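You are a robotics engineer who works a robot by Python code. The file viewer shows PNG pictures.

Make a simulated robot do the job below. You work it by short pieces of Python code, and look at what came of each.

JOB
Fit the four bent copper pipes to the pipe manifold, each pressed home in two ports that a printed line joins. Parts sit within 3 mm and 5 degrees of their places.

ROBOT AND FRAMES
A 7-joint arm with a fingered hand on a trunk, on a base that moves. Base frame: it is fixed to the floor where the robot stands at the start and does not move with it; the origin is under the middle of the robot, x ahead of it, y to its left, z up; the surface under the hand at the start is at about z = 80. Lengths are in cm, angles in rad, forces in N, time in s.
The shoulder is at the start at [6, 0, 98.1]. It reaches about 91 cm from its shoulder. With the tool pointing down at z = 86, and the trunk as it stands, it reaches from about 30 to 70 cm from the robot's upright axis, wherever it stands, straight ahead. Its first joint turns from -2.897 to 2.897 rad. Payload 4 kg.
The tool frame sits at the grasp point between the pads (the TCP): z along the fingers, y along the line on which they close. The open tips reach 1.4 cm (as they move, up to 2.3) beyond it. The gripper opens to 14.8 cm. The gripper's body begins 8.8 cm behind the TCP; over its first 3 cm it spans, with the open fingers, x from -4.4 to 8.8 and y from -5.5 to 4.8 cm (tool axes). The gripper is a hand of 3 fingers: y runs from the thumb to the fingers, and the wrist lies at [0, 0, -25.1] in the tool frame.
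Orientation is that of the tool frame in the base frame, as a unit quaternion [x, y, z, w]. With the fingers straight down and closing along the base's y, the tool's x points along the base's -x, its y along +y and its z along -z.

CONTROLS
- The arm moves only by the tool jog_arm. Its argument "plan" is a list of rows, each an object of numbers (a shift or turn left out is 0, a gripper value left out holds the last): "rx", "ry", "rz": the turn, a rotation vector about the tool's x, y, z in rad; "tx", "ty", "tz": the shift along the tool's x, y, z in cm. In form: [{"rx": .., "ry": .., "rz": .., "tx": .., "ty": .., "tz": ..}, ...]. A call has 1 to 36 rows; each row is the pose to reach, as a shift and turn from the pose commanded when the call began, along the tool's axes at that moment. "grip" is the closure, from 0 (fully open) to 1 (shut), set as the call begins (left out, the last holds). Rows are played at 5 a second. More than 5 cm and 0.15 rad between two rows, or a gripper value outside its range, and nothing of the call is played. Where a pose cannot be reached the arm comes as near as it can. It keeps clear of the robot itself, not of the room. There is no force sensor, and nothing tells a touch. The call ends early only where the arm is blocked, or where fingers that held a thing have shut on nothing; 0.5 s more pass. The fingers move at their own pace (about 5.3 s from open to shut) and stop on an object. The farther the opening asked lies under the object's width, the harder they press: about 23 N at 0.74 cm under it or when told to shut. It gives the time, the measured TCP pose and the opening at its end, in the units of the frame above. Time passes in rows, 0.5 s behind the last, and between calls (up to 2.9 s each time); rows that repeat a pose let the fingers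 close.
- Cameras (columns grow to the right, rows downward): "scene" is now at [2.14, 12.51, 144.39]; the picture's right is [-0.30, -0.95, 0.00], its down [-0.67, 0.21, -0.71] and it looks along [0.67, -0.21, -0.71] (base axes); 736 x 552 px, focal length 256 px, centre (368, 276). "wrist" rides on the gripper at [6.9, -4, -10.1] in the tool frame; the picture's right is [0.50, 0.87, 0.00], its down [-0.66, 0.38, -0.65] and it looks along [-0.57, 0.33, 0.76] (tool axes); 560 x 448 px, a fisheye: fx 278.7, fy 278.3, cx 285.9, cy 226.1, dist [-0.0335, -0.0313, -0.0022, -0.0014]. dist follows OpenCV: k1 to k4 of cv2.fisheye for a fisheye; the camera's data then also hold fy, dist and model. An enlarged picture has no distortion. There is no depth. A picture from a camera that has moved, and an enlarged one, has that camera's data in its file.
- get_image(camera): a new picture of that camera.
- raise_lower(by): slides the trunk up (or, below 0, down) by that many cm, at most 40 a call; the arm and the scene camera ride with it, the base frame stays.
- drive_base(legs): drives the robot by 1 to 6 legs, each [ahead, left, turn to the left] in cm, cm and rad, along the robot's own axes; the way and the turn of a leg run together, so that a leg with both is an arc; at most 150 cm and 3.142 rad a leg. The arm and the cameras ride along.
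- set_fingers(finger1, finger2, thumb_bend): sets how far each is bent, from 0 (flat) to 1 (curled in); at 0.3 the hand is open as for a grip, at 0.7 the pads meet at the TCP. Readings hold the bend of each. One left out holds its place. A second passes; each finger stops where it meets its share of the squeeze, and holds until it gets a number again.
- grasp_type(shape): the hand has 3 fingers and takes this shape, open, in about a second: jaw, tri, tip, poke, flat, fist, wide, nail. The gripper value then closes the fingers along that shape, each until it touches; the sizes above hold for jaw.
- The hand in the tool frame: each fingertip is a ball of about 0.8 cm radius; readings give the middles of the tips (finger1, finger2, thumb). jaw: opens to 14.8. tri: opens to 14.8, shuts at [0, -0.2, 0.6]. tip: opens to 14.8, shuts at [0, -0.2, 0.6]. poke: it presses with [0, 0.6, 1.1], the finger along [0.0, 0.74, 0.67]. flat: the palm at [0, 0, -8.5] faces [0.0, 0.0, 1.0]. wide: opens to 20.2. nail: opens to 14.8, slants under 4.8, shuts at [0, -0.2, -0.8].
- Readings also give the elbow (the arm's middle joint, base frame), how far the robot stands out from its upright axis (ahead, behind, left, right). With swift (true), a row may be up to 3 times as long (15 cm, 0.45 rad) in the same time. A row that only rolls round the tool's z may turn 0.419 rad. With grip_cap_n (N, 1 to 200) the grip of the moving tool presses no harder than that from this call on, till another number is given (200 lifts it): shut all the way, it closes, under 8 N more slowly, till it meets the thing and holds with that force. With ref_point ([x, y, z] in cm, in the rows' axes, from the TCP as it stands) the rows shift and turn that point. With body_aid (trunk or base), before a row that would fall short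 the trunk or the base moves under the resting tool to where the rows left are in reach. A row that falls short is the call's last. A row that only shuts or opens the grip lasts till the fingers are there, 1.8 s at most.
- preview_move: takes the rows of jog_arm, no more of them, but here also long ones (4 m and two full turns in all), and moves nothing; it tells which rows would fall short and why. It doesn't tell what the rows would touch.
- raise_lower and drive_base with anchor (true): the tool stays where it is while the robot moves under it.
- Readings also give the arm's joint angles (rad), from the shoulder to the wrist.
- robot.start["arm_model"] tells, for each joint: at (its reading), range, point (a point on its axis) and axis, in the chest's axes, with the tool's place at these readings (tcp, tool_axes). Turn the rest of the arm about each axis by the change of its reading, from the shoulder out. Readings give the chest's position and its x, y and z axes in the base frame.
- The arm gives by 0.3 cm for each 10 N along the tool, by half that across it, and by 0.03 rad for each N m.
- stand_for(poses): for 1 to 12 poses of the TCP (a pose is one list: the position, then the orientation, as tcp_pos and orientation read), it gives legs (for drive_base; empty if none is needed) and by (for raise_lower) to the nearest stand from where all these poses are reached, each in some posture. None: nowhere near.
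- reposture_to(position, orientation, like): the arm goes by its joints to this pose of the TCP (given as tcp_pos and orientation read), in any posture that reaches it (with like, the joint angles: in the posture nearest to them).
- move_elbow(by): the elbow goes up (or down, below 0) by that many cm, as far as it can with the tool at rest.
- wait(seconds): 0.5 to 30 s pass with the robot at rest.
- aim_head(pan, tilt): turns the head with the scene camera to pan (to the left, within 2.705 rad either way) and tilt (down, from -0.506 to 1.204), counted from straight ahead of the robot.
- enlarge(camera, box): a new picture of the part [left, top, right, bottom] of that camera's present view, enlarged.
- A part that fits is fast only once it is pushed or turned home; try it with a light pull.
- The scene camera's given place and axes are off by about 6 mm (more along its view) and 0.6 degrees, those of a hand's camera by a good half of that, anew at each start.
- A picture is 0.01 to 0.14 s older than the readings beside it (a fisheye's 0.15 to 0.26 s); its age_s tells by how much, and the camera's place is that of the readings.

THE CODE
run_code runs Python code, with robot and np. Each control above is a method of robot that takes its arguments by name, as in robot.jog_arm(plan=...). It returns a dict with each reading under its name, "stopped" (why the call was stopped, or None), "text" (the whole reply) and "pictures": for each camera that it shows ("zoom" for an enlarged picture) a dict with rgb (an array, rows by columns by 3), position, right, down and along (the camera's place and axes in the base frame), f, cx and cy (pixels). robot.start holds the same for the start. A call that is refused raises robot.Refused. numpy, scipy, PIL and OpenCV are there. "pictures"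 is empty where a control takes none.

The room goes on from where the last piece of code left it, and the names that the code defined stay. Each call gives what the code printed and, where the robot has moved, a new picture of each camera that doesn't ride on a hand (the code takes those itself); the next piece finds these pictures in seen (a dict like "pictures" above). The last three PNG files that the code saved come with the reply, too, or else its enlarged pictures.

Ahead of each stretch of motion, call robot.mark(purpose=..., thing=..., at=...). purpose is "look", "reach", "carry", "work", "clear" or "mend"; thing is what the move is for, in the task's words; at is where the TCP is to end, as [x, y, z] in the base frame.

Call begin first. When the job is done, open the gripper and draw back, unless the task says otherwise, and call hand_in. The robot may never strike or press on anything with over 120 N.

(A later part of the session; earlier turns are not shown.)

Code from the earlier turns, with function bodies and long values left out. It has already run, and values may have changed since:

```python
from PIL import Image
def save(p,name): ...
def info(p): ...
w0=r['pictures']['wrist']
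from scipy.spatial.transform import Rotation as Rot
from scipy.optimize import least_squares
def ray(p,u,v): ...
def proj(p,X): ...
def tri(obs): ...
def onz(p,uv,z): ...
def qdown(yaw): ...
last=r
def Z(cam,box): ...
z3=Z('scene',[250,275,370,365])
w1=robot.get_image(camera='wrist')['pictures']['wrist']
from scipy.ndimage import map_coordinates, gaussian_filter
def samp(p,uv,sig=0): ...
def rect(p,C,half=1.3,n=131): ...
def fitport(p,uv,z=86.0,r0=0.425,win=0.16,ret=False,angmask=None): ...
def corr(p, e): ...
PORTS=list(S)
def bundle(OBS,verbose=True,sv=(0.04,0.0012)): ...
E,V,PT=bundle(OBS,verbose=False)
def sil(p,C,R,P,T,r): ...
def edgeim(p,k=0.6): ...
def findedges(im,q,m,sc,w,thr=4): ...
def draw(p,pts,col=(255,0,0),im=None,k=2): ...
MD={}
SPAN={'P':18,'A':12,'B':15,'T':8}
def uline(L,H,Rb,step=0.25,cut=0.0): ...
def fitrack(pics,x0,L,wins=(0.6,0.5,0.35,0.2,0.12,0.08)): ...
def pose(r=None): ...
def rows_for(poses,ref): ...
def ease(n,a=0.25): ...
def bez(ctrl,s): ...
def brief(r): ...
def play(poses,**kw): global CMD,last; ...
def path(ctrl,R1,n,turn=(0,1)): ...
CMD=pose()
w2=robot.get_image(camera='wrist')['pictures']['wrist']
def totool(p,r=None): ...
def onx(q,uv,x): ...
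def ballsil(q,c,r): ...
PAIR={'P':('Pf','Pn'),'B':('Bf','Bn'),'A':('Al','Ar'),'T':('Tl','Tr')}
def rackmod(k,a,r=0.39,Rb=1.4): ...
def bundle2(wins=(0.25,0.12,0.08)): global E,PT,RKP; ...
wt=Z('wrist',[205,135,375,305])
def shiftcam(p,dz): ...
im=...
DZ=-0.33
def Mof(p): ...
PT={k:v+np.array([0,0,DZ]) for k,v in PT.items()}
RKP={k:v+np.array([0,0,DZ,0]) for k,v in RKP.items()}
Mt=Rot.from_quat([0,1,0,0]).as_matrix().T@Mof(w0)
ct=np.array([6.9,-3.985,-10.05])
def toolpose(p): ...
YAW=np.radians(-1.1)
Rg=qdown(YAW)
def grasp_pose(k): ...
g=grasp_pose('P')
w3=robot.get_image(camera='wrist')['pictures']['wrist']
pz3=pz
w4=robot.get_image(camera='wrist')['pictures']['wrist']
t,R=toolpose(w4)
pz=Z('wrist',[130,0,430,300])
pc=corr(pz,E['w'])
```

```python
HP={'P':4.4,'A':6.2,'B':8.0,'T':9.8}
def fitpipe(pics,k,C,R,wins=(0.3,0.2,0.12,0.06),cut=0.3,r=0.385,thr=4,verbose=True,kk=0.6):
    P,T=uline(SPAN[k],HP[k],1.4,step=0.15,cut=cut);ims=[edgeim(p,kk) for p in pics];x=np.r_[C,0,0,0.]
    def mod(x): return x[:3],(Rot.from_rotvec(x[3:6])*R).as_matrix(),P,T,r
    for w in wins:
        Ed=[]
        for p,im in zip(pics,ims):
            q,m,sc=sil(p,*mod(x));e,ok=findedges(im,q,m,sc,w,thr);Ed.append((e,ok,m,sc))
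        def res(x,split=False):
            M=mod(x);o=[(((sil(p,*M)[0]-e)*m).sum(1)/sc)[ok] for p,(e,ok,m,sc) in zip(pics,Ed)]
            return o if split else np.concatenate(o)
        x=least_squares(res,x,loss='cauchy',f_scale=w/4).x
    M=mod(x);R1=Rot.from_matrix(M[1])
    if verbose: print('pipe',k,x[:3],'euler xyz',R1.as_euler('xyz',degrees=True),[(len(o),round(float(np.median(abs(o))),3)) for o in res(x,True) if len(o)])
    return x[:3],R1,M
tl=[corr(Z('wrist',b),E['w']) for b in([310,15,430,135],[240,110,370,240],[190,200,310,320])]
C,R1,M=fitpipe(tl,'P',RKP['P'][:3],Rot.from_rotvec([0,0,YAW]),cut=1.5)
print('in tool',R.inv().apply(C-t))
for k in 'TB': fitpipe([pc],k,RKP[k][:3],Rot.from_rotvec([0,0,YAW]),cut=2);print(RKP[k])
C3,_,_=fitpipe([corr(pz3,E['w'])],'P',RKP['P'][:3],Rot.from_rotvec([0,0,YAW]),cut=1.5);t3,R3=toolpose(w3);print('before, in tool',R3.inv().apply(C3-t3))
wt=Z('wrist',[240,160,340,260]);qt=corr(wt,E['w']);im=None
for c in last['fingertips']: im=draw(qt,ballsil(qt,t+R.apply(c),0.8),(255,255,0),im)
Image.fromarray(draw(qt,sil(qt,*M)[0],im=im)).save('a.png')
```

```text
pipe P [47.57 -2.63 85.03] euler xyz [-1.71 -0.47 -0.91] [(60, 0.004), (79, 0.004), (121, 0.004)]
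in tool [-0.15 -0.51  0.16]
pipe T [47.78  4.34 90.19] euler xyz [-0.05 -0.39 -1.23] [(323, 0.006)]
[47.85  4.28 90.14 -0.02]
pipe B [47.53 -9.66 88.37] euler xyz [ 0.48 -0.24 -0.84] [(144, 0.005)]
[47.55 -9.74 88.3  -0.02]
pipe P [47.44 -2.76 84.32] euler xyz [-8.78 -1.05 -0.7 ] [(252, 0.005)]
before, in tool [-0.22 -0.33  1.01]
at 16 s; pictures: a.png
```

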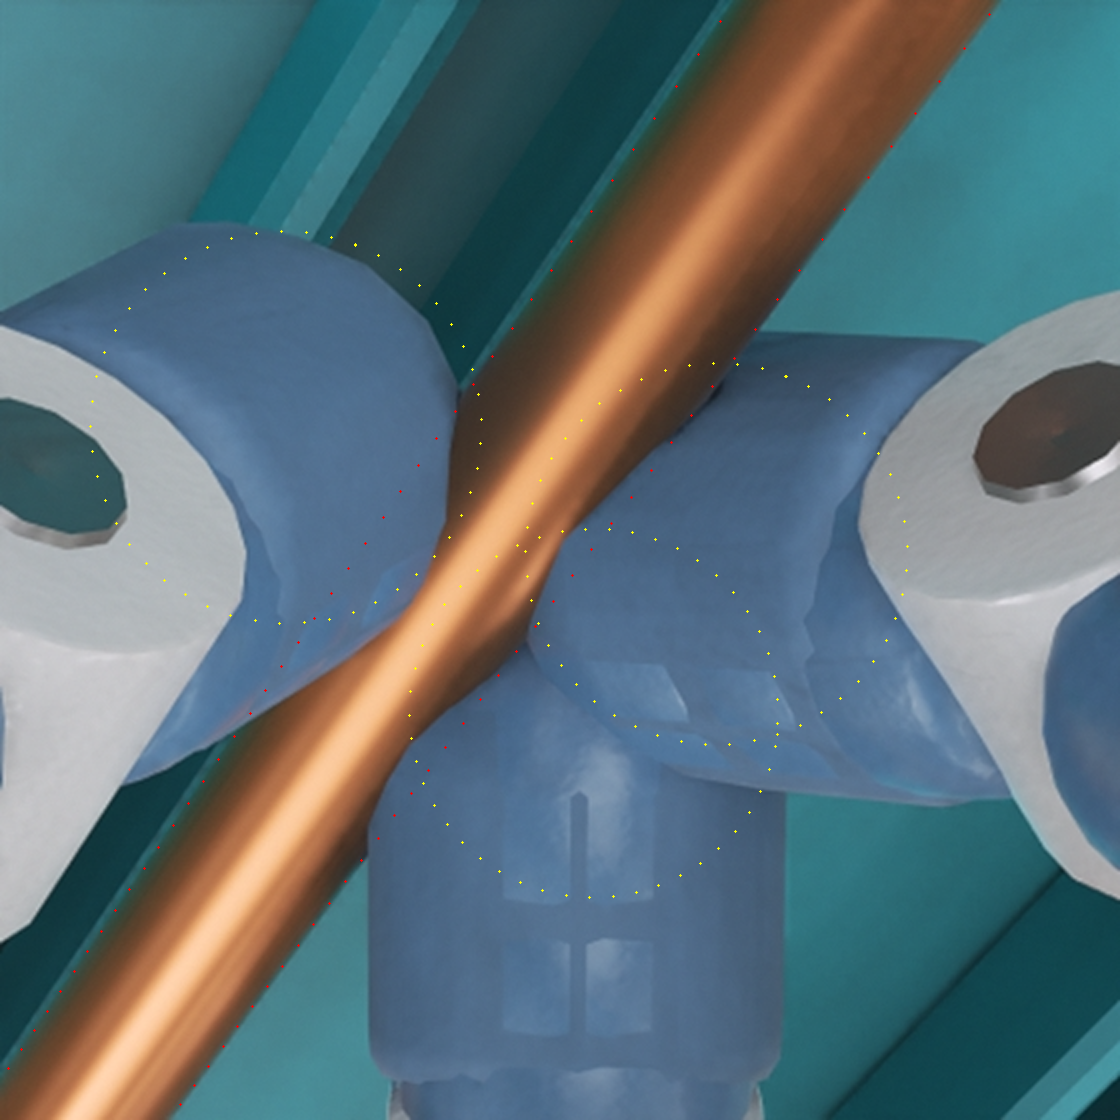

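```python
def mid(k): a,b=PAIR[k];return (PT[a]+PT[b])/2
inh=np.array([-0.1,-0.5,0.18])
h=mid('P')+[0,0,HP['P']+1.2]-Rg.apply(inh);print(h)
c0=CMD[0]
pl=path([c0+[0,0,8],c0+[0,0,13],c0+[8,0,11],h+[-3,0,8],h],Rg,15)
print(np.array([p for p,_ in pl]))
robot.mark(purpose='carry',thing='copper pipe P to the two P ports',at=[float(h[0]),float(h[1]),float(h[2]-2.7)])
play(pl)
w5=robot.get_image(camera='wrist')['pictures']['wrist'];save(w5,'a.png')
t,R=toolpose(w5);print(t,np.degrees((R*CMD[1].inv()).as_rotvec()))
z6=Z('scene',[245,270,365,360]);save(z6,'b.png')
pz=Z('wrist',[140,10,450,320]);save(pz,'c.png')
```

```text
[80.97  5.18 90.67]
[[47.69 -3.14 85.87]
 [47.7  -3.14 87.43]
 [47.87 -3.13 90.01]
 [49.06 -2.99 93.39]
 [52.19 -2.42 95.53]
 [55.89 -1.6  96.34]
 [59.65 -0.66 96.61]
 [63.41  0.34 96.59]
 [67.14  1.39 96.34]
 [70.84  2.47 95.86]
 [74.49  3.54 95.06]
 [77.76  4.48 93.82]
 [79.83  5.   92.38]
 [80.76  5.17 91.14]
 [80.97  5.18 90.67]]
t 19.1 tcp [80.83  5.12 90.59] vs cmd [-0.14 -0.06 -0.08] [ 0.11 -0.12 -0.16] gap 1.14 bend [0.71, 0.71, 0.66] tips [[0.38, 0.51, 0.47], [-0.53, 0.42, 0.28], [0.0, -1.36, 0.49]] stopped None
   joints [-0.717, 0.412, -0.428, 1.686, 0.194, 1.084, 0.253] chest [63.46, 53.91, 98.03] {"joints allow a turn about the tool's z of": [3.491, -3.491]}
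[80.97  5.35 90.68] [ 0.07 -0.23 -0.28]
at 19 s; pictures: scene, a.png, b.png, c.png
```

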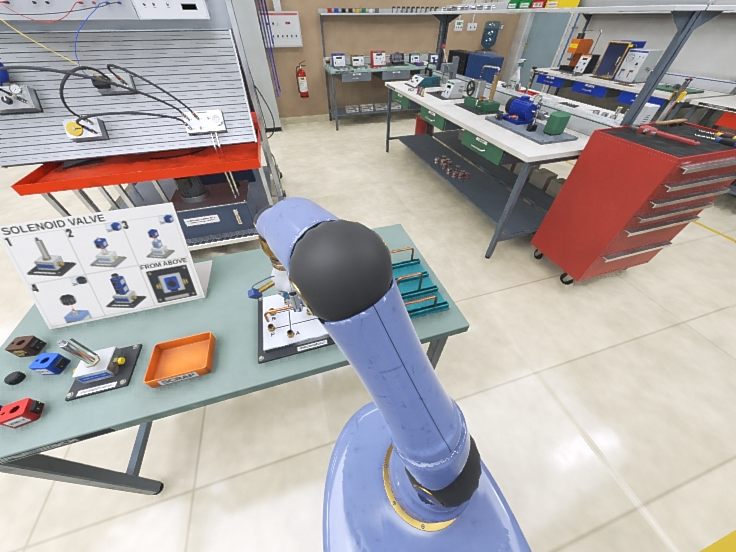

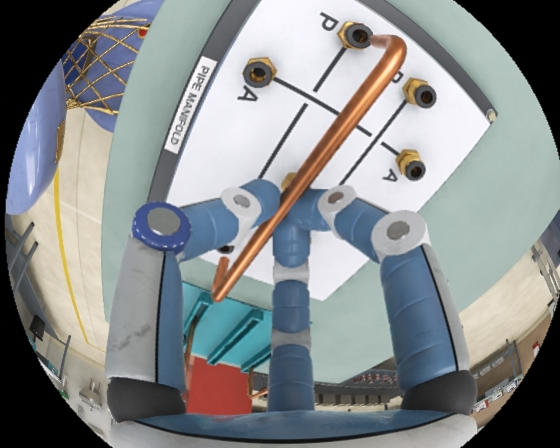

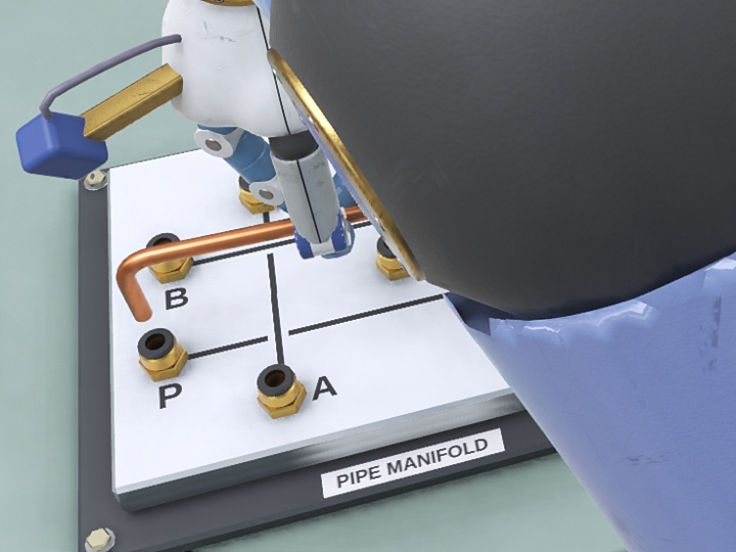

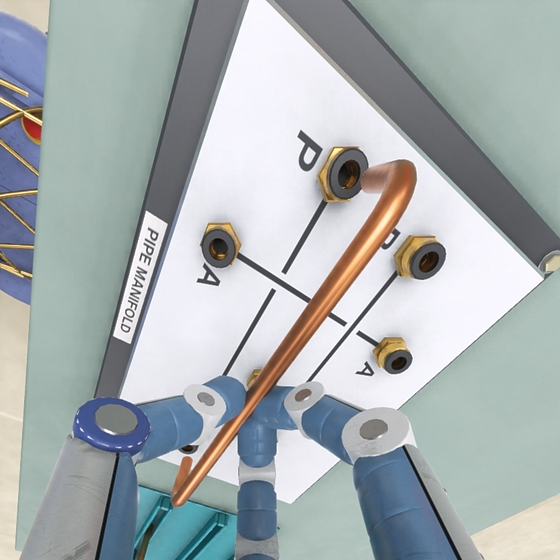

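```python
def tile(cam,full,X,half):
    u,v=proj(corr(full,E[cam[0]]),X)[0];Hh,Ww=full['rgb'].shape[:2]
    hx,hy=(half,half) if cam=='wrist' else (half*4/3,half)
    u=np.clip(u,hx,Ww-hx);v=np.clip(v,hy,Hh-hy)
    return Z(cam,[u-hx,v-hy,u+hx,v+hy])
def register(cam,items,v0=None,sv=(0.15,0.0015),verbose=True):
    # items: (picture, port name)
    v=np.zeros(6) if v0 is None else v0.copy()
    for it,win in enumerate((0.3,0.16,0.1)):
        ob=[]
        for p,k in items:
            q=corr(p,E[cam]+v);uv,rr,e=fitport(q,proj(q,PT[k])[0],z=PT[k][2],r0=0.445,win=win)
            sc=q['f']/((PT[k]-q['position'])@q['along']);ob.append((p,k,uv,sc,rr,e))
        def res(v): return np.r_[np.concatenate([(proj(corr(p,E[cam]+v),PT[k])[0]-uv)/sc/0.012 for p,k,uv,sc,_,_ in ob]),v/np.array([sv[0]]*3+[sv[1]]*3)]
        v=least_squares(res,v,loss='soft_l1',x_scale=[1,1,1,.01,.01,.01]).x
    if verbose: print(cam,'view',Mof(items[0][0])@v[:3],np.degrees(Mof(items[0][0])@v[3:]),[(o[1],(a*0.012).round(3).tolist(),round(float(o[4]),3)) for o,a in zip(ob,res(v)[:-6].reshape(-1,2))])
    return v
def circ(C,r,R=np.eye(3),n=60):
    a=np.linspace(0,2*np.pi,n,endpoint=False);return C+r*np.stack([np.cos(a),np.sin(a),0*a],1)@R.T
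wi=[(tile('wrist',w5,PT[k],45),k) for k in('Pf','Al','Bf','Ar')]
vw=register('w',wi)
vs=register('s',[(z6,'Pf'),(z6,'Al')],sv=(0.15,0.0005))
raw=[Z('wrist',b) for b in([320,5,430,115],[260,100,380,220],[185,215,280,310])]
tl=[corr(p,E['w']+vw) for p in raw]+[corr(z6,E['s']+vs)]
C,R1,M=fitpipe(tl,'P',t+R.apply([-0.15,-0.51,0.16]),Rot.from_rotvec([0,0,YAW]),r=0.395,cut=0.5)
def overlay(p,M,k,kk=2):
    im=draw(p,sil(p,*M)[0],k=kk)
    for sg in(1,-1): draw(p,proj(p,circ(M[0]+M[1]@[sg*SPAN[k]/2,0,-HP[k]],0.4,M[1])),(0,255,0),im,k=kk)
    for n in PORTS: draw(p,proj(p,circ(PT[n],0.445)),(0,255,255),im,k=kk)
    return im
for p,n in zip([tl[0],tl[2],tl[3]],'abc'): Image.fromarray(overlay(p,M,'P')).save(n+'.png')
for sg,n in((1,'Pf'),(-1,'Pn')): print(n,C+R1.apply([sg*9,0,-HP['P']])-PT[n])
```

```text
w view [ 0.09 -0.35 -0.21] [-0.01 -0.01 -0.05] [('Pf', [0.004, 0.004], 0.454), ('Al', [-0.001, -0.005], 0.453), ('Bf', [0.0, 0.001], 0.453), ('Ar', [-0.002, -0.001], 0.453)]
s view [-0.01  0.01  0.01] [-0. -0. -0.] [('Pf', [-0.001, -0.002], 0.441), ('Al', [0.001, 0.002], 0.442)]
pipe P [80.94  5.52 90.32] euler xyz [-3.03 -0.61 -2.06] [(86, 0.004), (71, 0.003), (111, 0.007), (155, 0.018)]
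Pf [ 0.1  -0.55  1.13]
Pn [ 0.11 -0.24  0.93]
at 19 s; pictures: a.png, b.png, c.png
```

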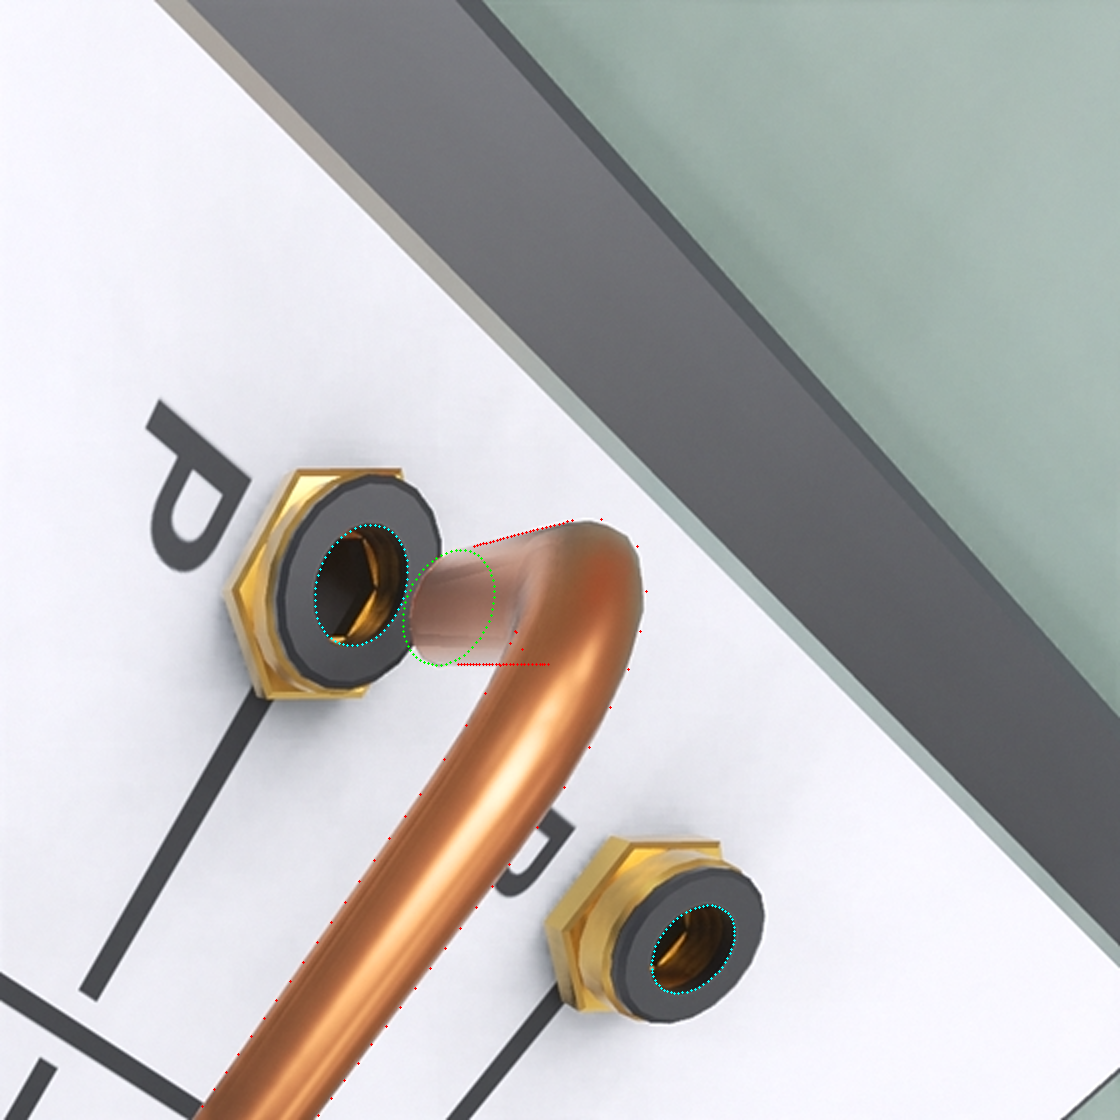

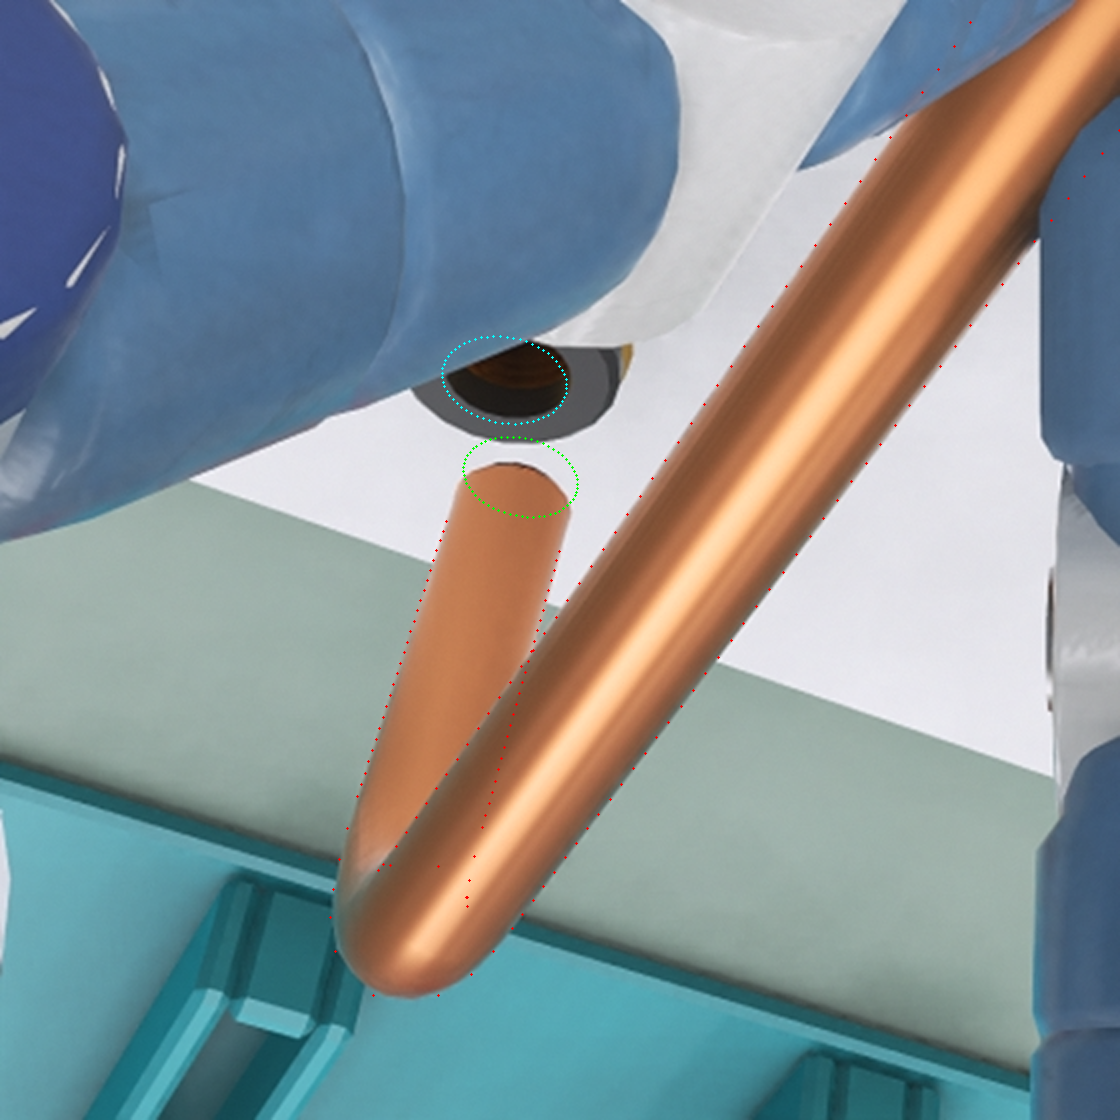

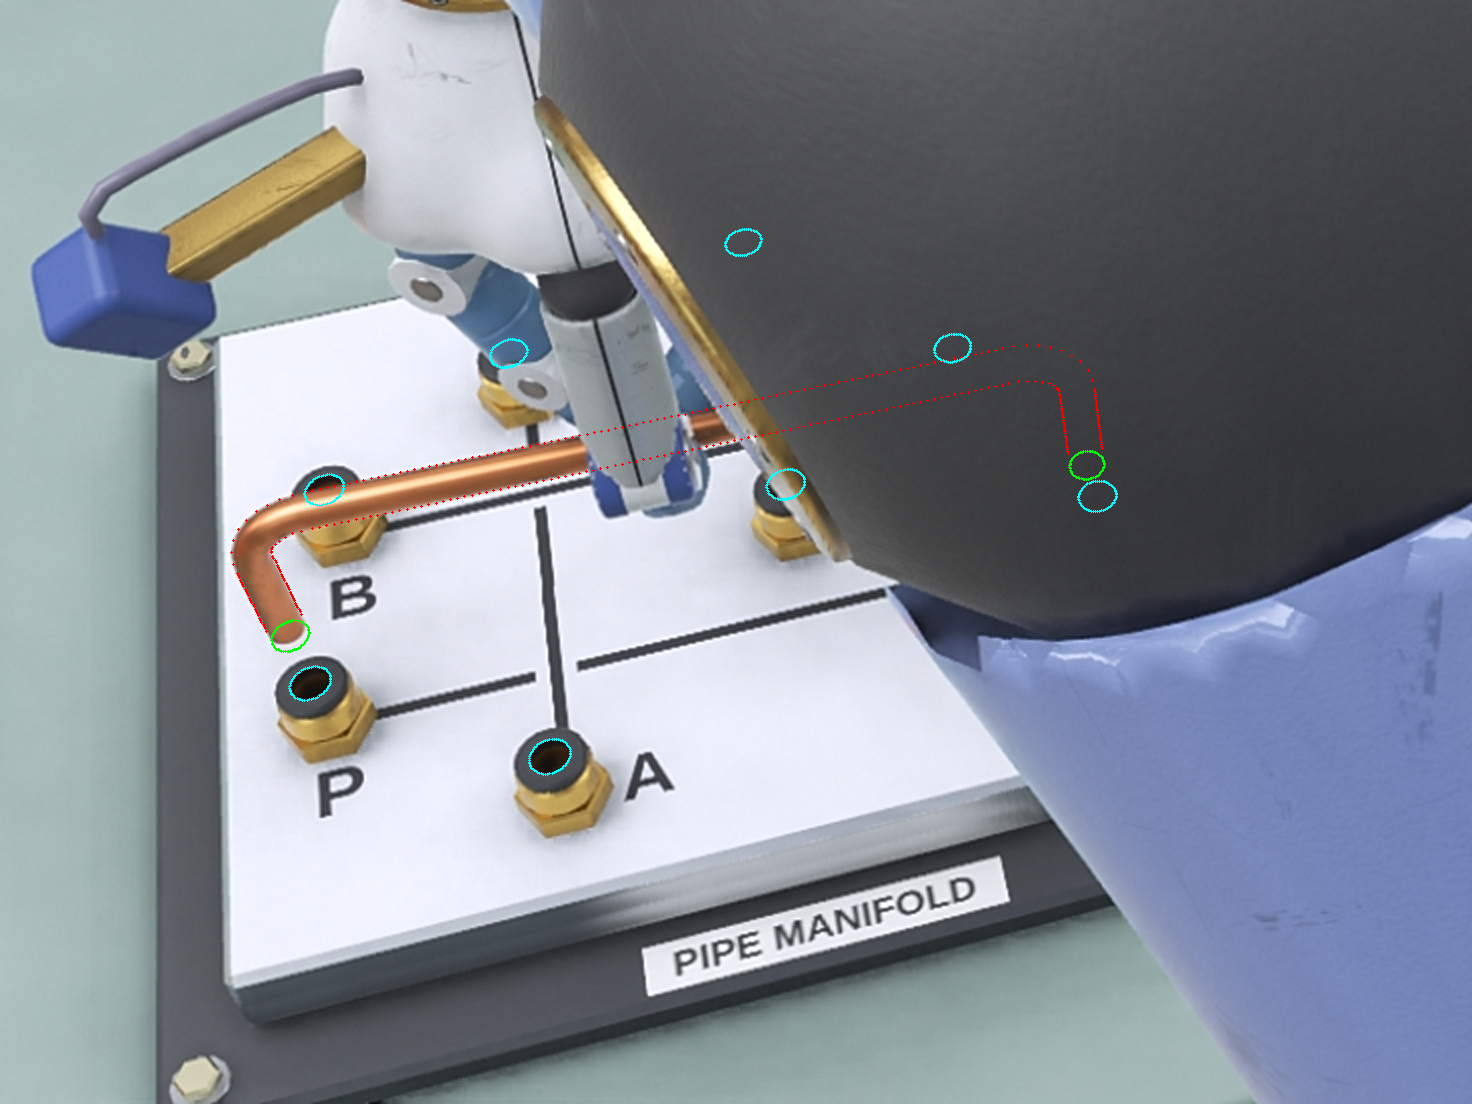

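```python
HP={'P':4.17,'A':5.97,'B':7.77,'T':9.77}
def register(cam,items,v0=None,sv=(0.25,0.004),verbose=True):
    v=np.zeros(6) if v0 is None else v0.copy()
    for it,win in enumerate((0.3,0.16,0.1)):
        ob=[]
        for p,k,*am in items:
            if am and it==0 and sum(len(i)==2 for i in items)>=2: continue
            mask=(lambda a,c=am[0]:np.cos(a-np.radians(c[0]))>np.cos(np.radians(c[1]))) if am else None
            q=corr(p,E[cam]+v);uv,rr,e=fitport(q,proj(q,PT[k])[0],z=PT[k][2],r0=0.452 if cam=='w' else 0.44,win=win,angmask=mask)
            sc=q['f']/((PT[k]-q['position'])@q['along']);ob.append((p,k,uv,sc,rr,e))
        def res(v): return np.r_[np.concatenate([(proj(corr(p,E[cam]+v),PT[k])[0]-uv)/sc/0.012 for p,k,uv,sc,_,_ in ob]),v/np.array([sv[0]]*3+[sv[1]]*3)]
        v=least_squares(res,v,loss='soft_l1',x_scale=[1,1,1,.01,.01,.01]).x
    if verbose: print(cam,'view',Mof(items[0][0])@v[:3],np.degrees(Mof(items[0][0])@v[3:]),[(o[1],(a*0.012).round(3).tolist(),round(float(o[4]),3)) for o,a in zip(ob,res(v)[:-6].reshape(-1,2))])
    return v
vw=register('w',wi+[(raw[2],'Pn',(200,100))],v0=vw)
tl=[corr(p,E['w']+vw) for p in raw]+[corr(z6,E['s']+vs)]
C,R1,M=fitpipe(tl,'P',C,R1,r=0.395,cut=0.3,wins=(0.15,0.1,0.05))
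def report(k,C,R1):
    for sg,n in zip((1,-1),PAIR[k]): print('  ',n,(C+R1.apply([sg*SPAN[k]/2,0,-HP[k]])-PT[n]).round(3).tolist())
report('P',C,R1)
Cw,Rw,_=fitpipe(tl[:3],'P',C,R1,r=0.395,cut=0.3,wins=(0.15,0.1,0.05));report('P',Cw,Rw)
def ideal(k):
    a,b=PAIR[k];d=PT[a]-PT[b];return Rot.from_rotvec([0,0,np.arctan2(d[1],d[0])])
def corrected_cmd(k,C,R1,ttrue,height,fixroll=True):
    # new command so that the leg ends stand `height` over the port tops
    Ri=ideal(k)
    if not fixroll: Ri=Ri*Rot.from_rotvec([(Ri.inv()*R1).as_rotvec()[0],0,0])
    dR=Ri*R1.inv();tip=C+R1.apply([0,0,-HP[k]])
    tn=mid(k)+[0,0,height]+dR.apply(ttrue-tip)
    print('shift',tn-ttrue,'turn',np.degrees(dR.as_rotvec()))
    return CMD[0]+tn-ttrue,dR*CMD[1]
tt,Rt=toolpose(corr(w5,vw));print('tool true',tt,'bar in tool',Rt.inv().apply(C-tt))
nx=corrected_cmd('P',C,R1,tt,0.35)
Image.fromarray(overlay(tl[2],M,'P')).save('a.png')
```

```text
w view [ 0.15 -0.38 -0.19] [ 0.1   0.19 -0.1 ] [('Pf', [-0.001, 0.007], 0.455), ('Al', [0.002, -0.002], 0.453), ('Bf', [0.002, -0.0], 0.453), ('Ar', [0.0, -0.007], 0.452), ('Pn', [-0.004, 0.003], 0.446)]
pipe P [80.96  5.5  90.31] euler xyz [-2.71 -0.51 -2.06] [(86, 0.003), (72, 0.002), (133, 0.004), (156, 0.018)]
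   Pf [0.104, -0.538, 1.334]
   Pn [0.108, -0.228, 1.172]
pipe P [80.95  5.5  90.31] euler xyz [-2.66 -0.53 -2.05] [(87, 0.003), (72, 0.002), (133, 0.004)]
   Pf [0.101, -0.534, 1.333]
   Pn [0.105, -0.227, 1.166]
tool true [81.07  5.01 90.51] bar in tool [-0.13 -0.49  0.2 ]
shift [-0.07  0.18 -0.92] turn [2.72 0.44 1.  ]
at 19 s; pictures: a.png
```

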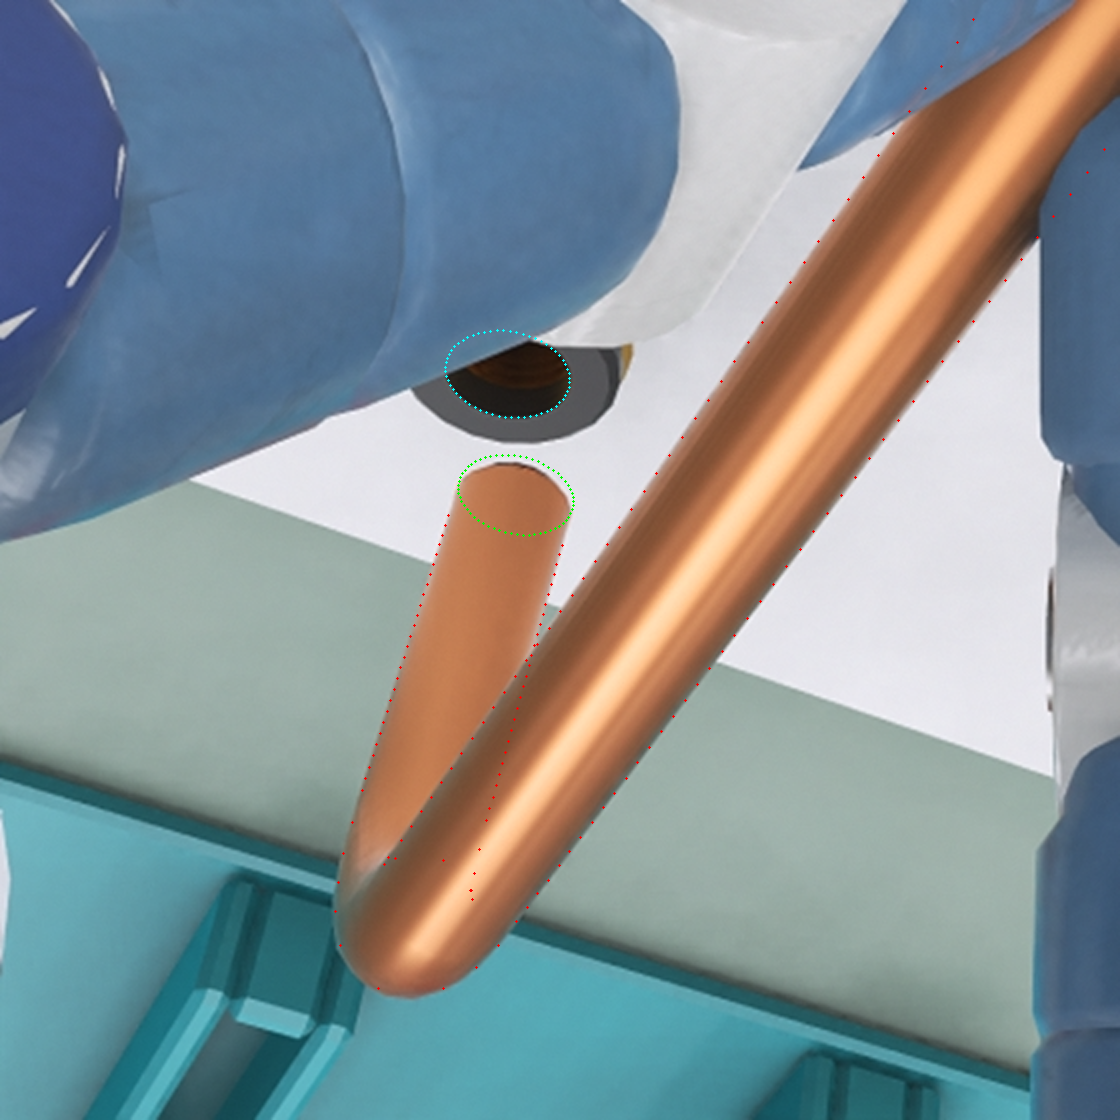

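```python
HP={'P':4.2,'A':6.0,'B':7.8,'T':9.6}
INH=(Rt.inv().apply(C-tt),Rt.inv()*R1)
nx=corrected_cmd('P',C,R1,tt,0.4)
play(path([nx[0]],nx[1],3)+[nx])
def measure(k,ports,vw0,sports=None,show=True,cut=0.4,wins=(0.2,0.1,0.05)):
    global INH,vw,vs,C,R1,M,tt,Rt,tl,wfull
    wfull=robot.get_image(camera='wrist')['pictures']['wrist']
    wc=corr(wfull,vw0)
    items=[(tile('wrist',wc,PT[p[0]],45),)+tuple(p) for p in ports]
    vw=register('w',items,v0=vw0)
    tt,Rt=toolpose(corr(wfull,vw));C=tt+Rt.apply(INH[0]);R1=Rt*INH[1];L=SPAN[k];H=HP[k]
    wc=corr(wfull,vw);sg=np.sign(INH[1].apply([1,0,0])[0])
    raw=[tile('wrist',wc,C+R1.apply(x),hh) for x,hh in(([sg*L/2,0,-H*0.3],58),([sg*L/5,0,0],55),([-sg*L/2,0,-H*0.45],52))]
    tl=[corr(p,E['w']+vw) for p in raw]
    if sports is not None:
        zs=Z('scene',[245,265,365,355])
        if sports: vs=register('s',[(zs,)+tuple(p) for p in sports],sv=(0.15,0.0005))
        tl.append(corr(zs,E['s']+vs))
    C,R1,M=fitpipe(tl,k,C,R1,r=0.395,cut=cut,wins=wins);report(k,C,R1)
    INH=(Rt.inv().apply(C-tt),Rt.inv()*R1)
    print('   off ideal',np.degrees((ideal(k).inv()*R1).as_rotvec()),'tool true',tt,'true-cmd',tt-CMD[0],'in hand',INH[0],INH[1].as_euler('xyz',degrees=True))
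    if show:
        Image.fromarray(np.hstack([overlay(tl[0],M,k,1),overlay(tl[2],M,k,1)])).save('a.png')
        if sports is not None: Image.fromarray(overlay(tl[3],M,k,1)).save('b.png')
        save(wfull,'c.png')
measure('P',[('Al',),('Bf',),('Ar',),('Pf',(110,90))],vw,[('Al',)])
```

```text
shift [-0.07  0.18 -0.84] turn [2.72 0.44 1.  ]
t 20.0 tcp [80.94  5.3  89.67] vs cmd [ 0.04 -0.06 -0.16] [ 0.03 -0.   -0.24] gap 1.14 bend [0.71, 0.71, 0.66] tips [[0.38, 0.51, 0.47], [-0.53, 0.42, 0.28], [0.0, -1.36, 0.49]] stopped None
   joints [-0.698, 0.449, -0.415, 1.658, 0.204, 1.126, 0.227] chest [63.47, 53.89, 98.03] {"joints allow a turn about the tool's z of": [3.491, -3.491]}
w view [ 0.11 -0.04 -0.05] [-0.26 -0.06 -0.24] [('Al', [-0.0, -0.012], 0.451), ('Bf', [0.003, 0.0], 0.447), ('Ar', [0.002, 0.001], 0.446), ('Pf', [-0.006, 0.009], 0.45)]
s view [-0.01  0.   -0.  ] [ 0.  0. -0.] [('Al', [0.0, 0.0], 0.443)]
pipe P [81.    5.71 89.47] euler xyz [ 0.07  0.83 -1.41] [(82, 0.006), (75, 0.004), (124, 0.004), (155, 0.016)]
   Pf [0.06, -0.015, 0.246]
   Pn [0.059, 0.09, 0.508]
   off ideal [ 0.07  0.83 -0.33] tool true [81.05  5.27 89.82] true-cmd [ 0.15 -0.09 -0.01] in hand [-0.05 -0.43  0.37] [177.52  -0.36   0.89]
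at 20 s; pictures: scene, a.png, b.png, c.png
```

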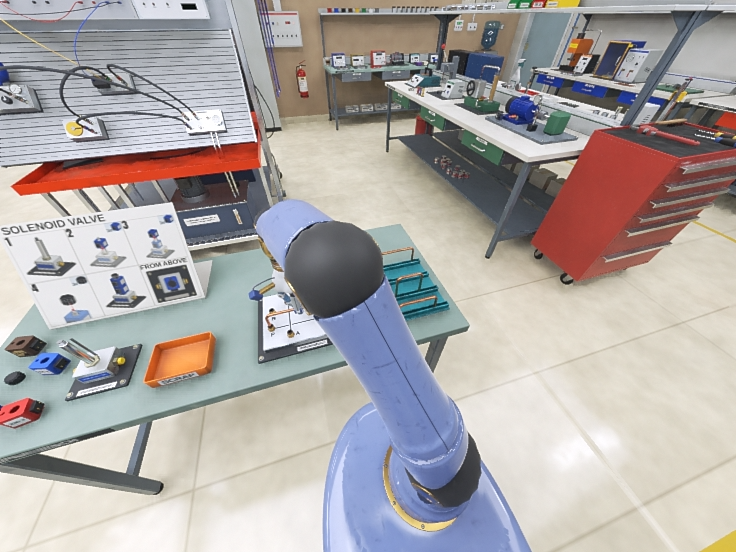

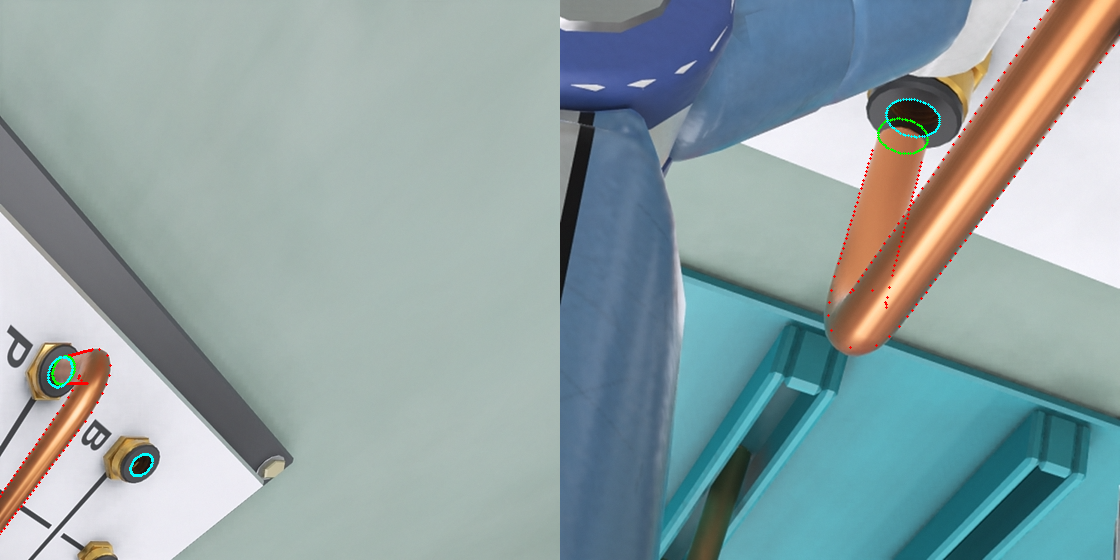

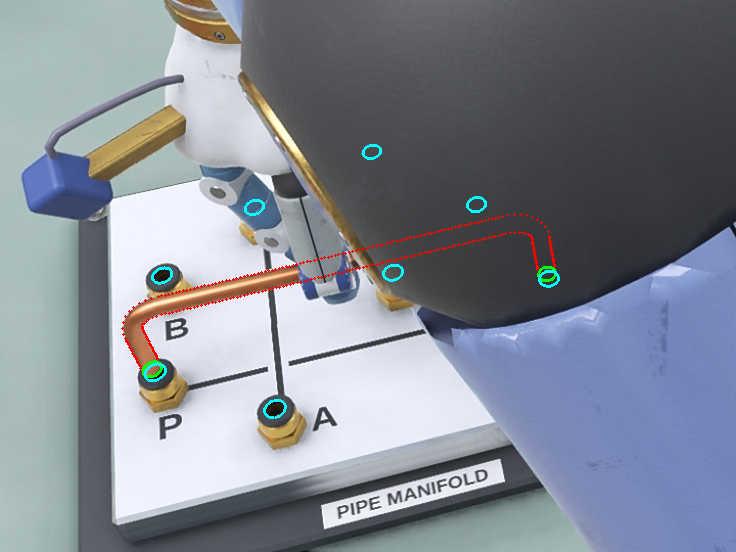

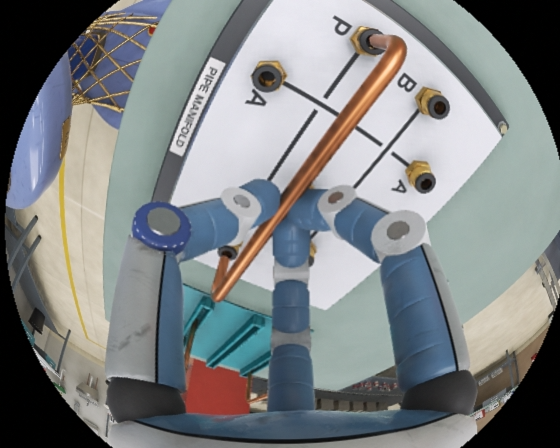

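```python
def tile(cam,full,X,half):
    u,v=proj(corr(full,E[cam[0]]),X)[0];Hh,Ww=full['rgb'].shape[:2]
    hx,hy=(half,half) if cam=='wrist' else (half*4/3,half)
    u=np.clip(u,hx,Ww-hx);v=np.clip(v,hy,Hh-hy)
    if cam=='wrist':
        for i in range(25):
            if np.hypot(abs(u-286)+hx,abs(v-226)+hy)<268: break
            d=np.array([286-u,226-v]);d/=np.linalg.norm(d);u+=d[0]*.6;v+=d[1]*.6;hx-=.6;hy-=.6
    return Z(cam,[u-hx,v-hy,u+hx,v+hy])
INH=(np.array([-0.13,-0.49,0.2]),INH[1])
measure('P',[('Al',),('Bf',),('Ar',),('Pf',(110,80)),('Pn',(10,120))],vw,[('Al',)])
n2=Z('wrist',[185,215,280,310]);n0=Z('wrist',[320,5,430,115])
Image.fromarray(np.vstack([np.hstack([raw[0]['rgb'],raw[2]['rgb']]),np.hstack([n0['rgb'],n2['rgb']])])).save('c.png')
```

```text
w view [ 0.38 -0.14  0.01] [ 0.12  0.9  -0.37] [('Al', [0.008, -0.01], 0.46), ('Bf', [0.015, 0.002], 0.451), ('Ar', [-0.0, -0.019], 0.449), ('Pf', [-0.014, 0.018], 0.452), ('Pn', [-0.007, 0.006], 0.41)]
s view [-0.01  0.   -0.  ] [ 0.  0. -0.] [('Al', [0.0, 0.0], 0.443)]
pipe P [81.05  5.65 89.46] euler xyz [ 1.43  1.64 -1.46] [(85, 0.021), (77, 0.01), (120, 0.009), (152, 0.019)]
   Pf [0.055, 0.013, 0.115]
   Pn [0.06, 0.135, 0.628]
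   off ideal [ 1.43  1.63 -0.41] tool true [81.14  5.25 89.97] true-cmd [ 0.24 -0.11  0.15] in hand [-0.08 -0.37  0.54] [178.51  -0.2    0.81]
at 20 s; pictures: a.png, b.png, c.png
```

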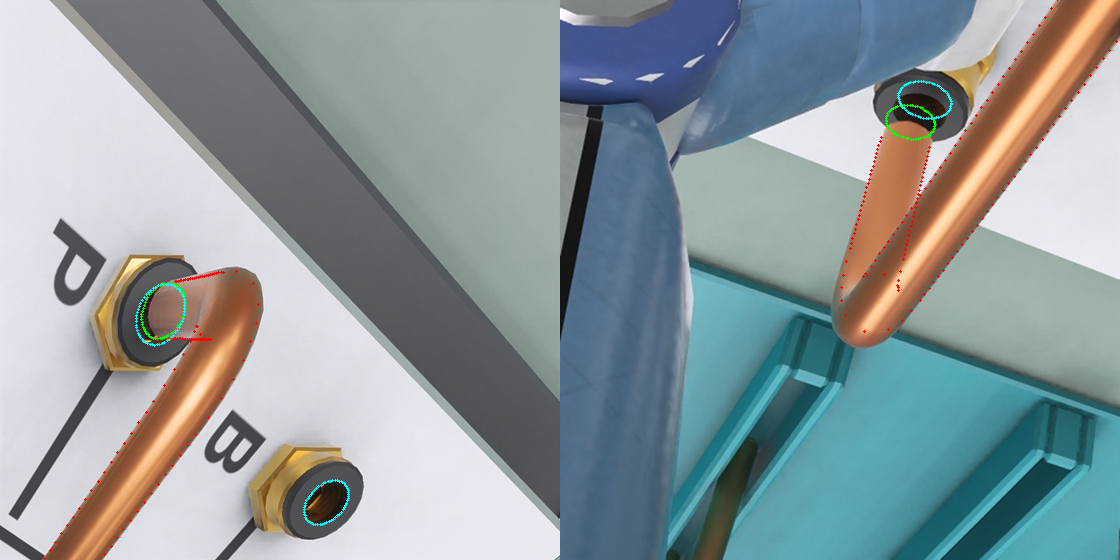

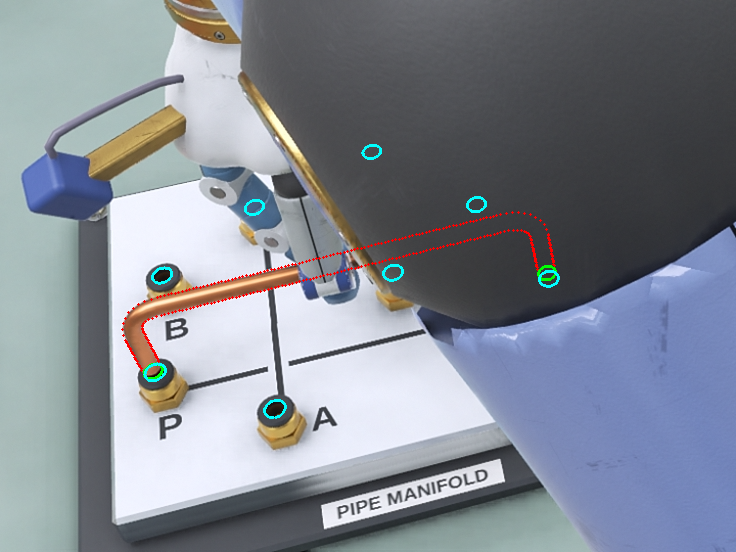

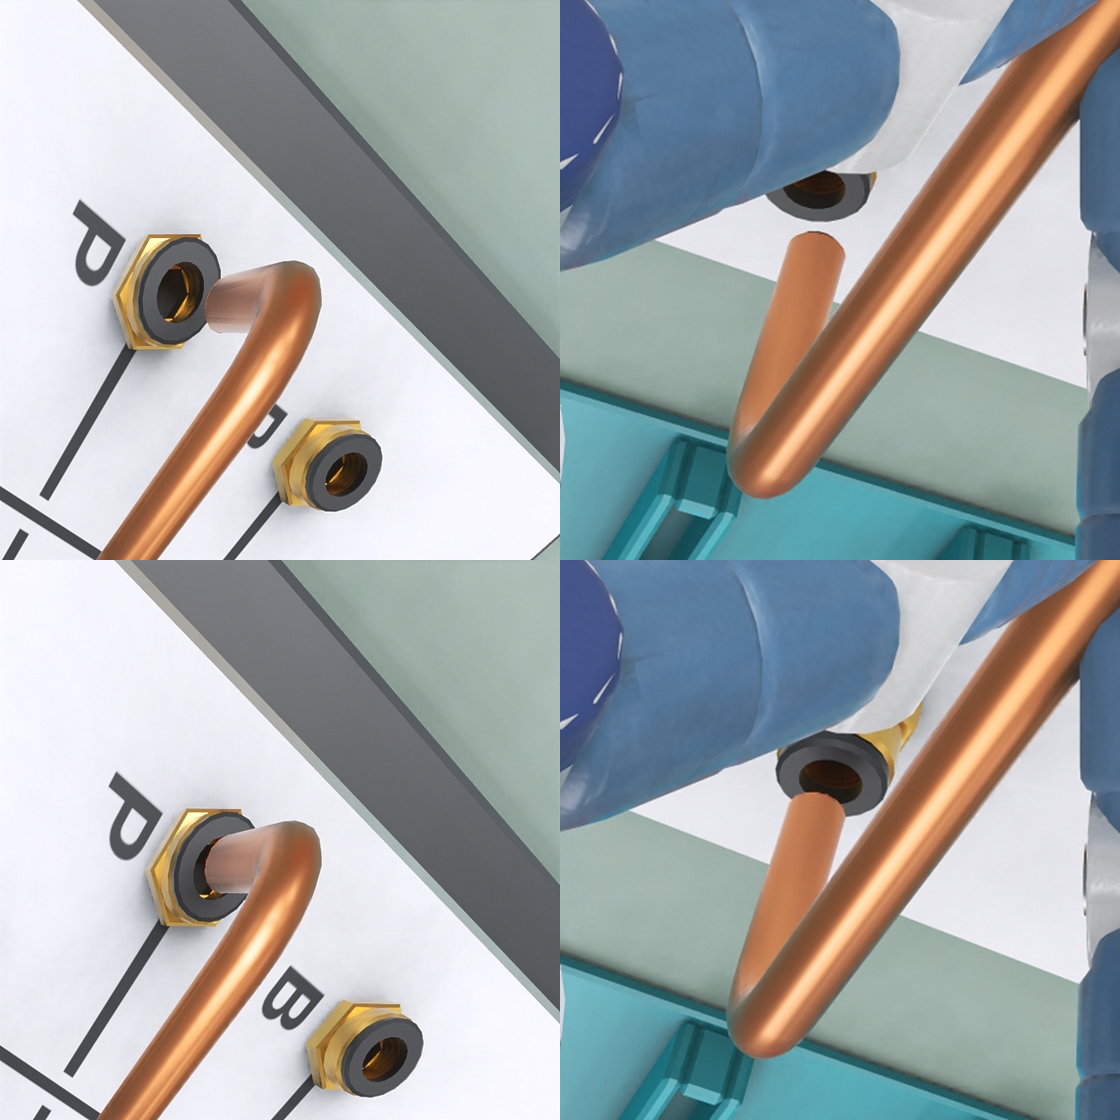

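```python
RIN,ROUT=0.452,0.79
def ringpts(q,k,r,ang):
    d=np.stack([np.cos(ang),np.sin(ang),0*ang],1);X=PT[k]+r*d;a=proj(q,X)
    t=proj(q,X+0.01*np.stack([-d[:,1],d[:,0],0*ang],1))-a;t/=np.linalg.norm(t,axis=1)[:,None]
    m=np.stack([-t[:,1],t[:,0]],1);s=((proj(q,X+0.01*d)-a)*m).sum(1)/0.01
    return a,m*np.sign(s)[:,None],np.abs(s)
def register2(cam,items,v0,sv=(0.25,0.004),wins=(0.2,0.12,0.07),verbose=True):
    x=np.r_[v0,RIN,ROUT];ang=np.linspace(0,2*np.pi,60,endpoint=False)
    ims=[gaussian_filter(p['rgb'].astype(float),(.7,.7,0)) for p,k in items]
    for w in wins:
        Ed=[]
        for (p,k),im in zip(items,ims):
            q=corr(p,E[cam]+x[:6]);f=lambda U,c:map_coordinates(im[...,c],[U[...,1],U[...,0]],order=1,mode='nearest')
            col=lambda U:np.stack([f(U,c) for c in range(3)],-1)
            dv=PT[k]-q['position'];az=np.arctan2(dv[1],dv[0])
            for j in(0,1):
                an=ang if j==0 else ang[np.cos(ang-az)>0.15]
                a,m,s=ringpts(q,k,x[6+j],an)
                e,ok=findedges(np.minimum(im[...,2],115) if j==0 else im[...,2],a,m,s,w,3)
                off=np.clip(0.1*s,2.2,5)[:,None]*m;ci,co=col(e-off),col(e+off)
                g,o=(co,ci) if j==0 else (ci,co)
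                ok&=(np.abs(g[:,0]-g[:,2])<17)&(g[:,2]>42)&(g[:,2]<125)
                ok&=((o[:,2]<g[:,2]-10)&(o[:,0]<95)) if j==0 else ((o[:,2]>150)&(np.abs(o[:,0]-o[:,2])<25))
                if ok.sum()>=6: Ed.append((p,k,j,an[ok],e[ok],m[ok],s.max()))
        def res(x,split=False):
            o=[((proj(corr(p,E[cam]+x[:6]),PT[k]+x[6+j]*np.stack([np.cos(an),np.sin(an),0*an],1))-e)*m).sum(1)/s/0.015 for p,k,j,an,e,m,s in Ed]
            if split: return o
            return np.r_[np.concatenate(o)*0.4,x[:6]/np.array([sv[0]]*3+[sv[1]]*3),(x[6:]-[RIN,ROUT])/0.01]
        x=least_squares(res,x,loss='soft_l1',f_scale=0.6,x_scale=[1,1,1,.01,.01,.01,1,1]).x
    if verbose: print(cam,'view',Mof(items[0][0])@x[:3],np.degrees(Mof(items[0][0])@x[3:6]),x[6:].round(3).tolist(),[(d[1]+'io'[d[2]],len(o),round(float(np.median(abs(o))*0.015),3)) for d,o in zip(Ed,res(x,True))])
    return x[:6]
def measure(k,clean,ports,sports=None,refit=True,cut=0.4,wins=(0.2,0.1,0.05),show=True):
    global INH,vw,vs,C,R1,M,tt,Rt,tl,wfull,raw
    wfull=robot.get_image(camera='wrist')['pictures']['wrist']
    T={n:tile('wrist',wfull,PT[n],45) for n in list(clean)+list(ports)}
    vw=register('w',[(T[n],n) for n in clean],verbose=False)
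    vw=register2('w',[(T[n],n) for n in T],vw)
    tt,Rt=toolpose(corr(wfull,vw));C=tt+Rt.apply(INH[0]);R1=Rt*INH[1];L=SPAN[k];H=HP[k]
    print(' as held before:');report(k,C,R1)
    wc=corr(wfull,vw);sg=np.sign(INH[1].apply([1,0,0])[0])
    raw=[tile('wrist',wc,C+R1.apply(x),hh) for x,hh in(([sg*L/2,0,-H*0.3],58),([sg*L/5,0,0],55),([-sg*L/2,0,-H*0.45],52))]
    tl=[corr(p,E['w']+vw) for p in raw]
    if sports is not None:
        zs=Z('scene',[245,265,365,355]);tl.append(corr(zs,E['s']+vs))
    C2,R2,M2=fitpipe(tl,k,C,R1,r=0.395,cut=cut,wins=wins);report(k,C2,R2)
    I2=(Rt.inv().apply(C2-tt),Rt.inv()*R2)
    print('   in hand was',INH[0],INH[1].as_euler('xyz',degrees=True),'fit',I2[0],I2[1].as_euler('xyz',degrees=True))
    if refit: C,R1,INH=C2,R2,I2
    M=(C,R1.as_matrix())+M2[2:]
    print('   off ideal',np.degrees((ideal(k).inv()*R1).as_rotvec()),'tool true',tt,'true-cmd',tt-CMD[0])
    if show:
        Image.fromarray(np.hstack([overlay(tl[0],M,k,1),overlay(tl[2],M,k,1)])).save('a.png')
        if sports is not None: Image.fromarray(overlay(tl[3],M,k,1)).save('b.png')
        save(wfull,'c.png')
# in-hand pose from the first hover
vw5=register2('w',wi+[(raw[2],'Pn')],np.r_[Mof(w5).T@[0.15,-0.38,-0.19],0,0,0])
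tl5=[corr(p,E['w']+vw5) for p in raw]+[corr(z6,E['s']+vs)]
C5,R5,_=fitpipe(tl5,'P',np.array([80.96,5.5,90.31]),Rot.from_euler('xyz',[-2.71,-0.51,-2.06],degrees=True),r=0.395,cut=0.4,wins=(0.15,0.1,0.05))
t5,Rt5=toolpose(corr(w5,vw5));INH=(Rt5.inv().apply(C5-t5),Rt5.inv()*R5)
measure('P',['Al','Bf','Ar'],['Pf','Pn'],[])
```

```text
w view [ 0.19 -0.35 -0.2 ] [ 0.    0.33 -0.11] [0.452, 0.768] [('Pfi', 47, 0.003), ('Pfo', 16, 0.008), ('Ali', 49, 0.003), ('Alo', 22, 0.01), ('Bfi', 59, 0.003), ('Bfo', 27, 0.011), ('Ari', 60, 0.007), ('Aro', 27, 0.011), ('Pni', 34, 0.008), ('Pno', 23, 0.017)]
pipe P [80.96  5.51 90.32] euler xyz [-2.77 -0.48 -2.04] [(85, 0.003), (72, 0.003), (131, 0.004), (154, 0.018)]
w view [ 0.14  0.01 -0.07] [-0.49  0.01 -0.27] [0.45, 0.767] [('Ali', 46, 0.003), ('Alo', 22, 0.01), ('Bfi', 58, 0.002), ('Bfo', 27, 0.009), ('Ari', 60, 0.005), ('Aro', 27, 0.012), ('Pfi', 27, 0.0), ('Pfo', 9, 0.013), ('Pni', 46, 0.003), ('Pno', 14, 0.019)]
 as held before:
   Pf [0.05, 0.057, 0.557]
   Pn [0.046, 0.078, 0.544]
pipe P [81.    5.74 89.49] euler xyz [-0.05  0.65 -1.38] [(86, 0.007), (75, 0.007), (125, 0.004), (153, 0.017)]
   Pf [0.071, 0.007, 0.293]
   Pn [0.069, 0.103, 0.495]
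   in hand was [-0.14 -0.49  0.2 ] [177.16   0.57   0.55] fit [-0.07 -0.44  0.35] [177.63  -0.11   0.82]
   off ideal [-0.05  0.65 -0.3 ] tool true [81.06  5.29 89.82] true-cmd [ 0.16 -0.07 -0.01]
at 20 s; pictures: a.png, b.png, c.png
```

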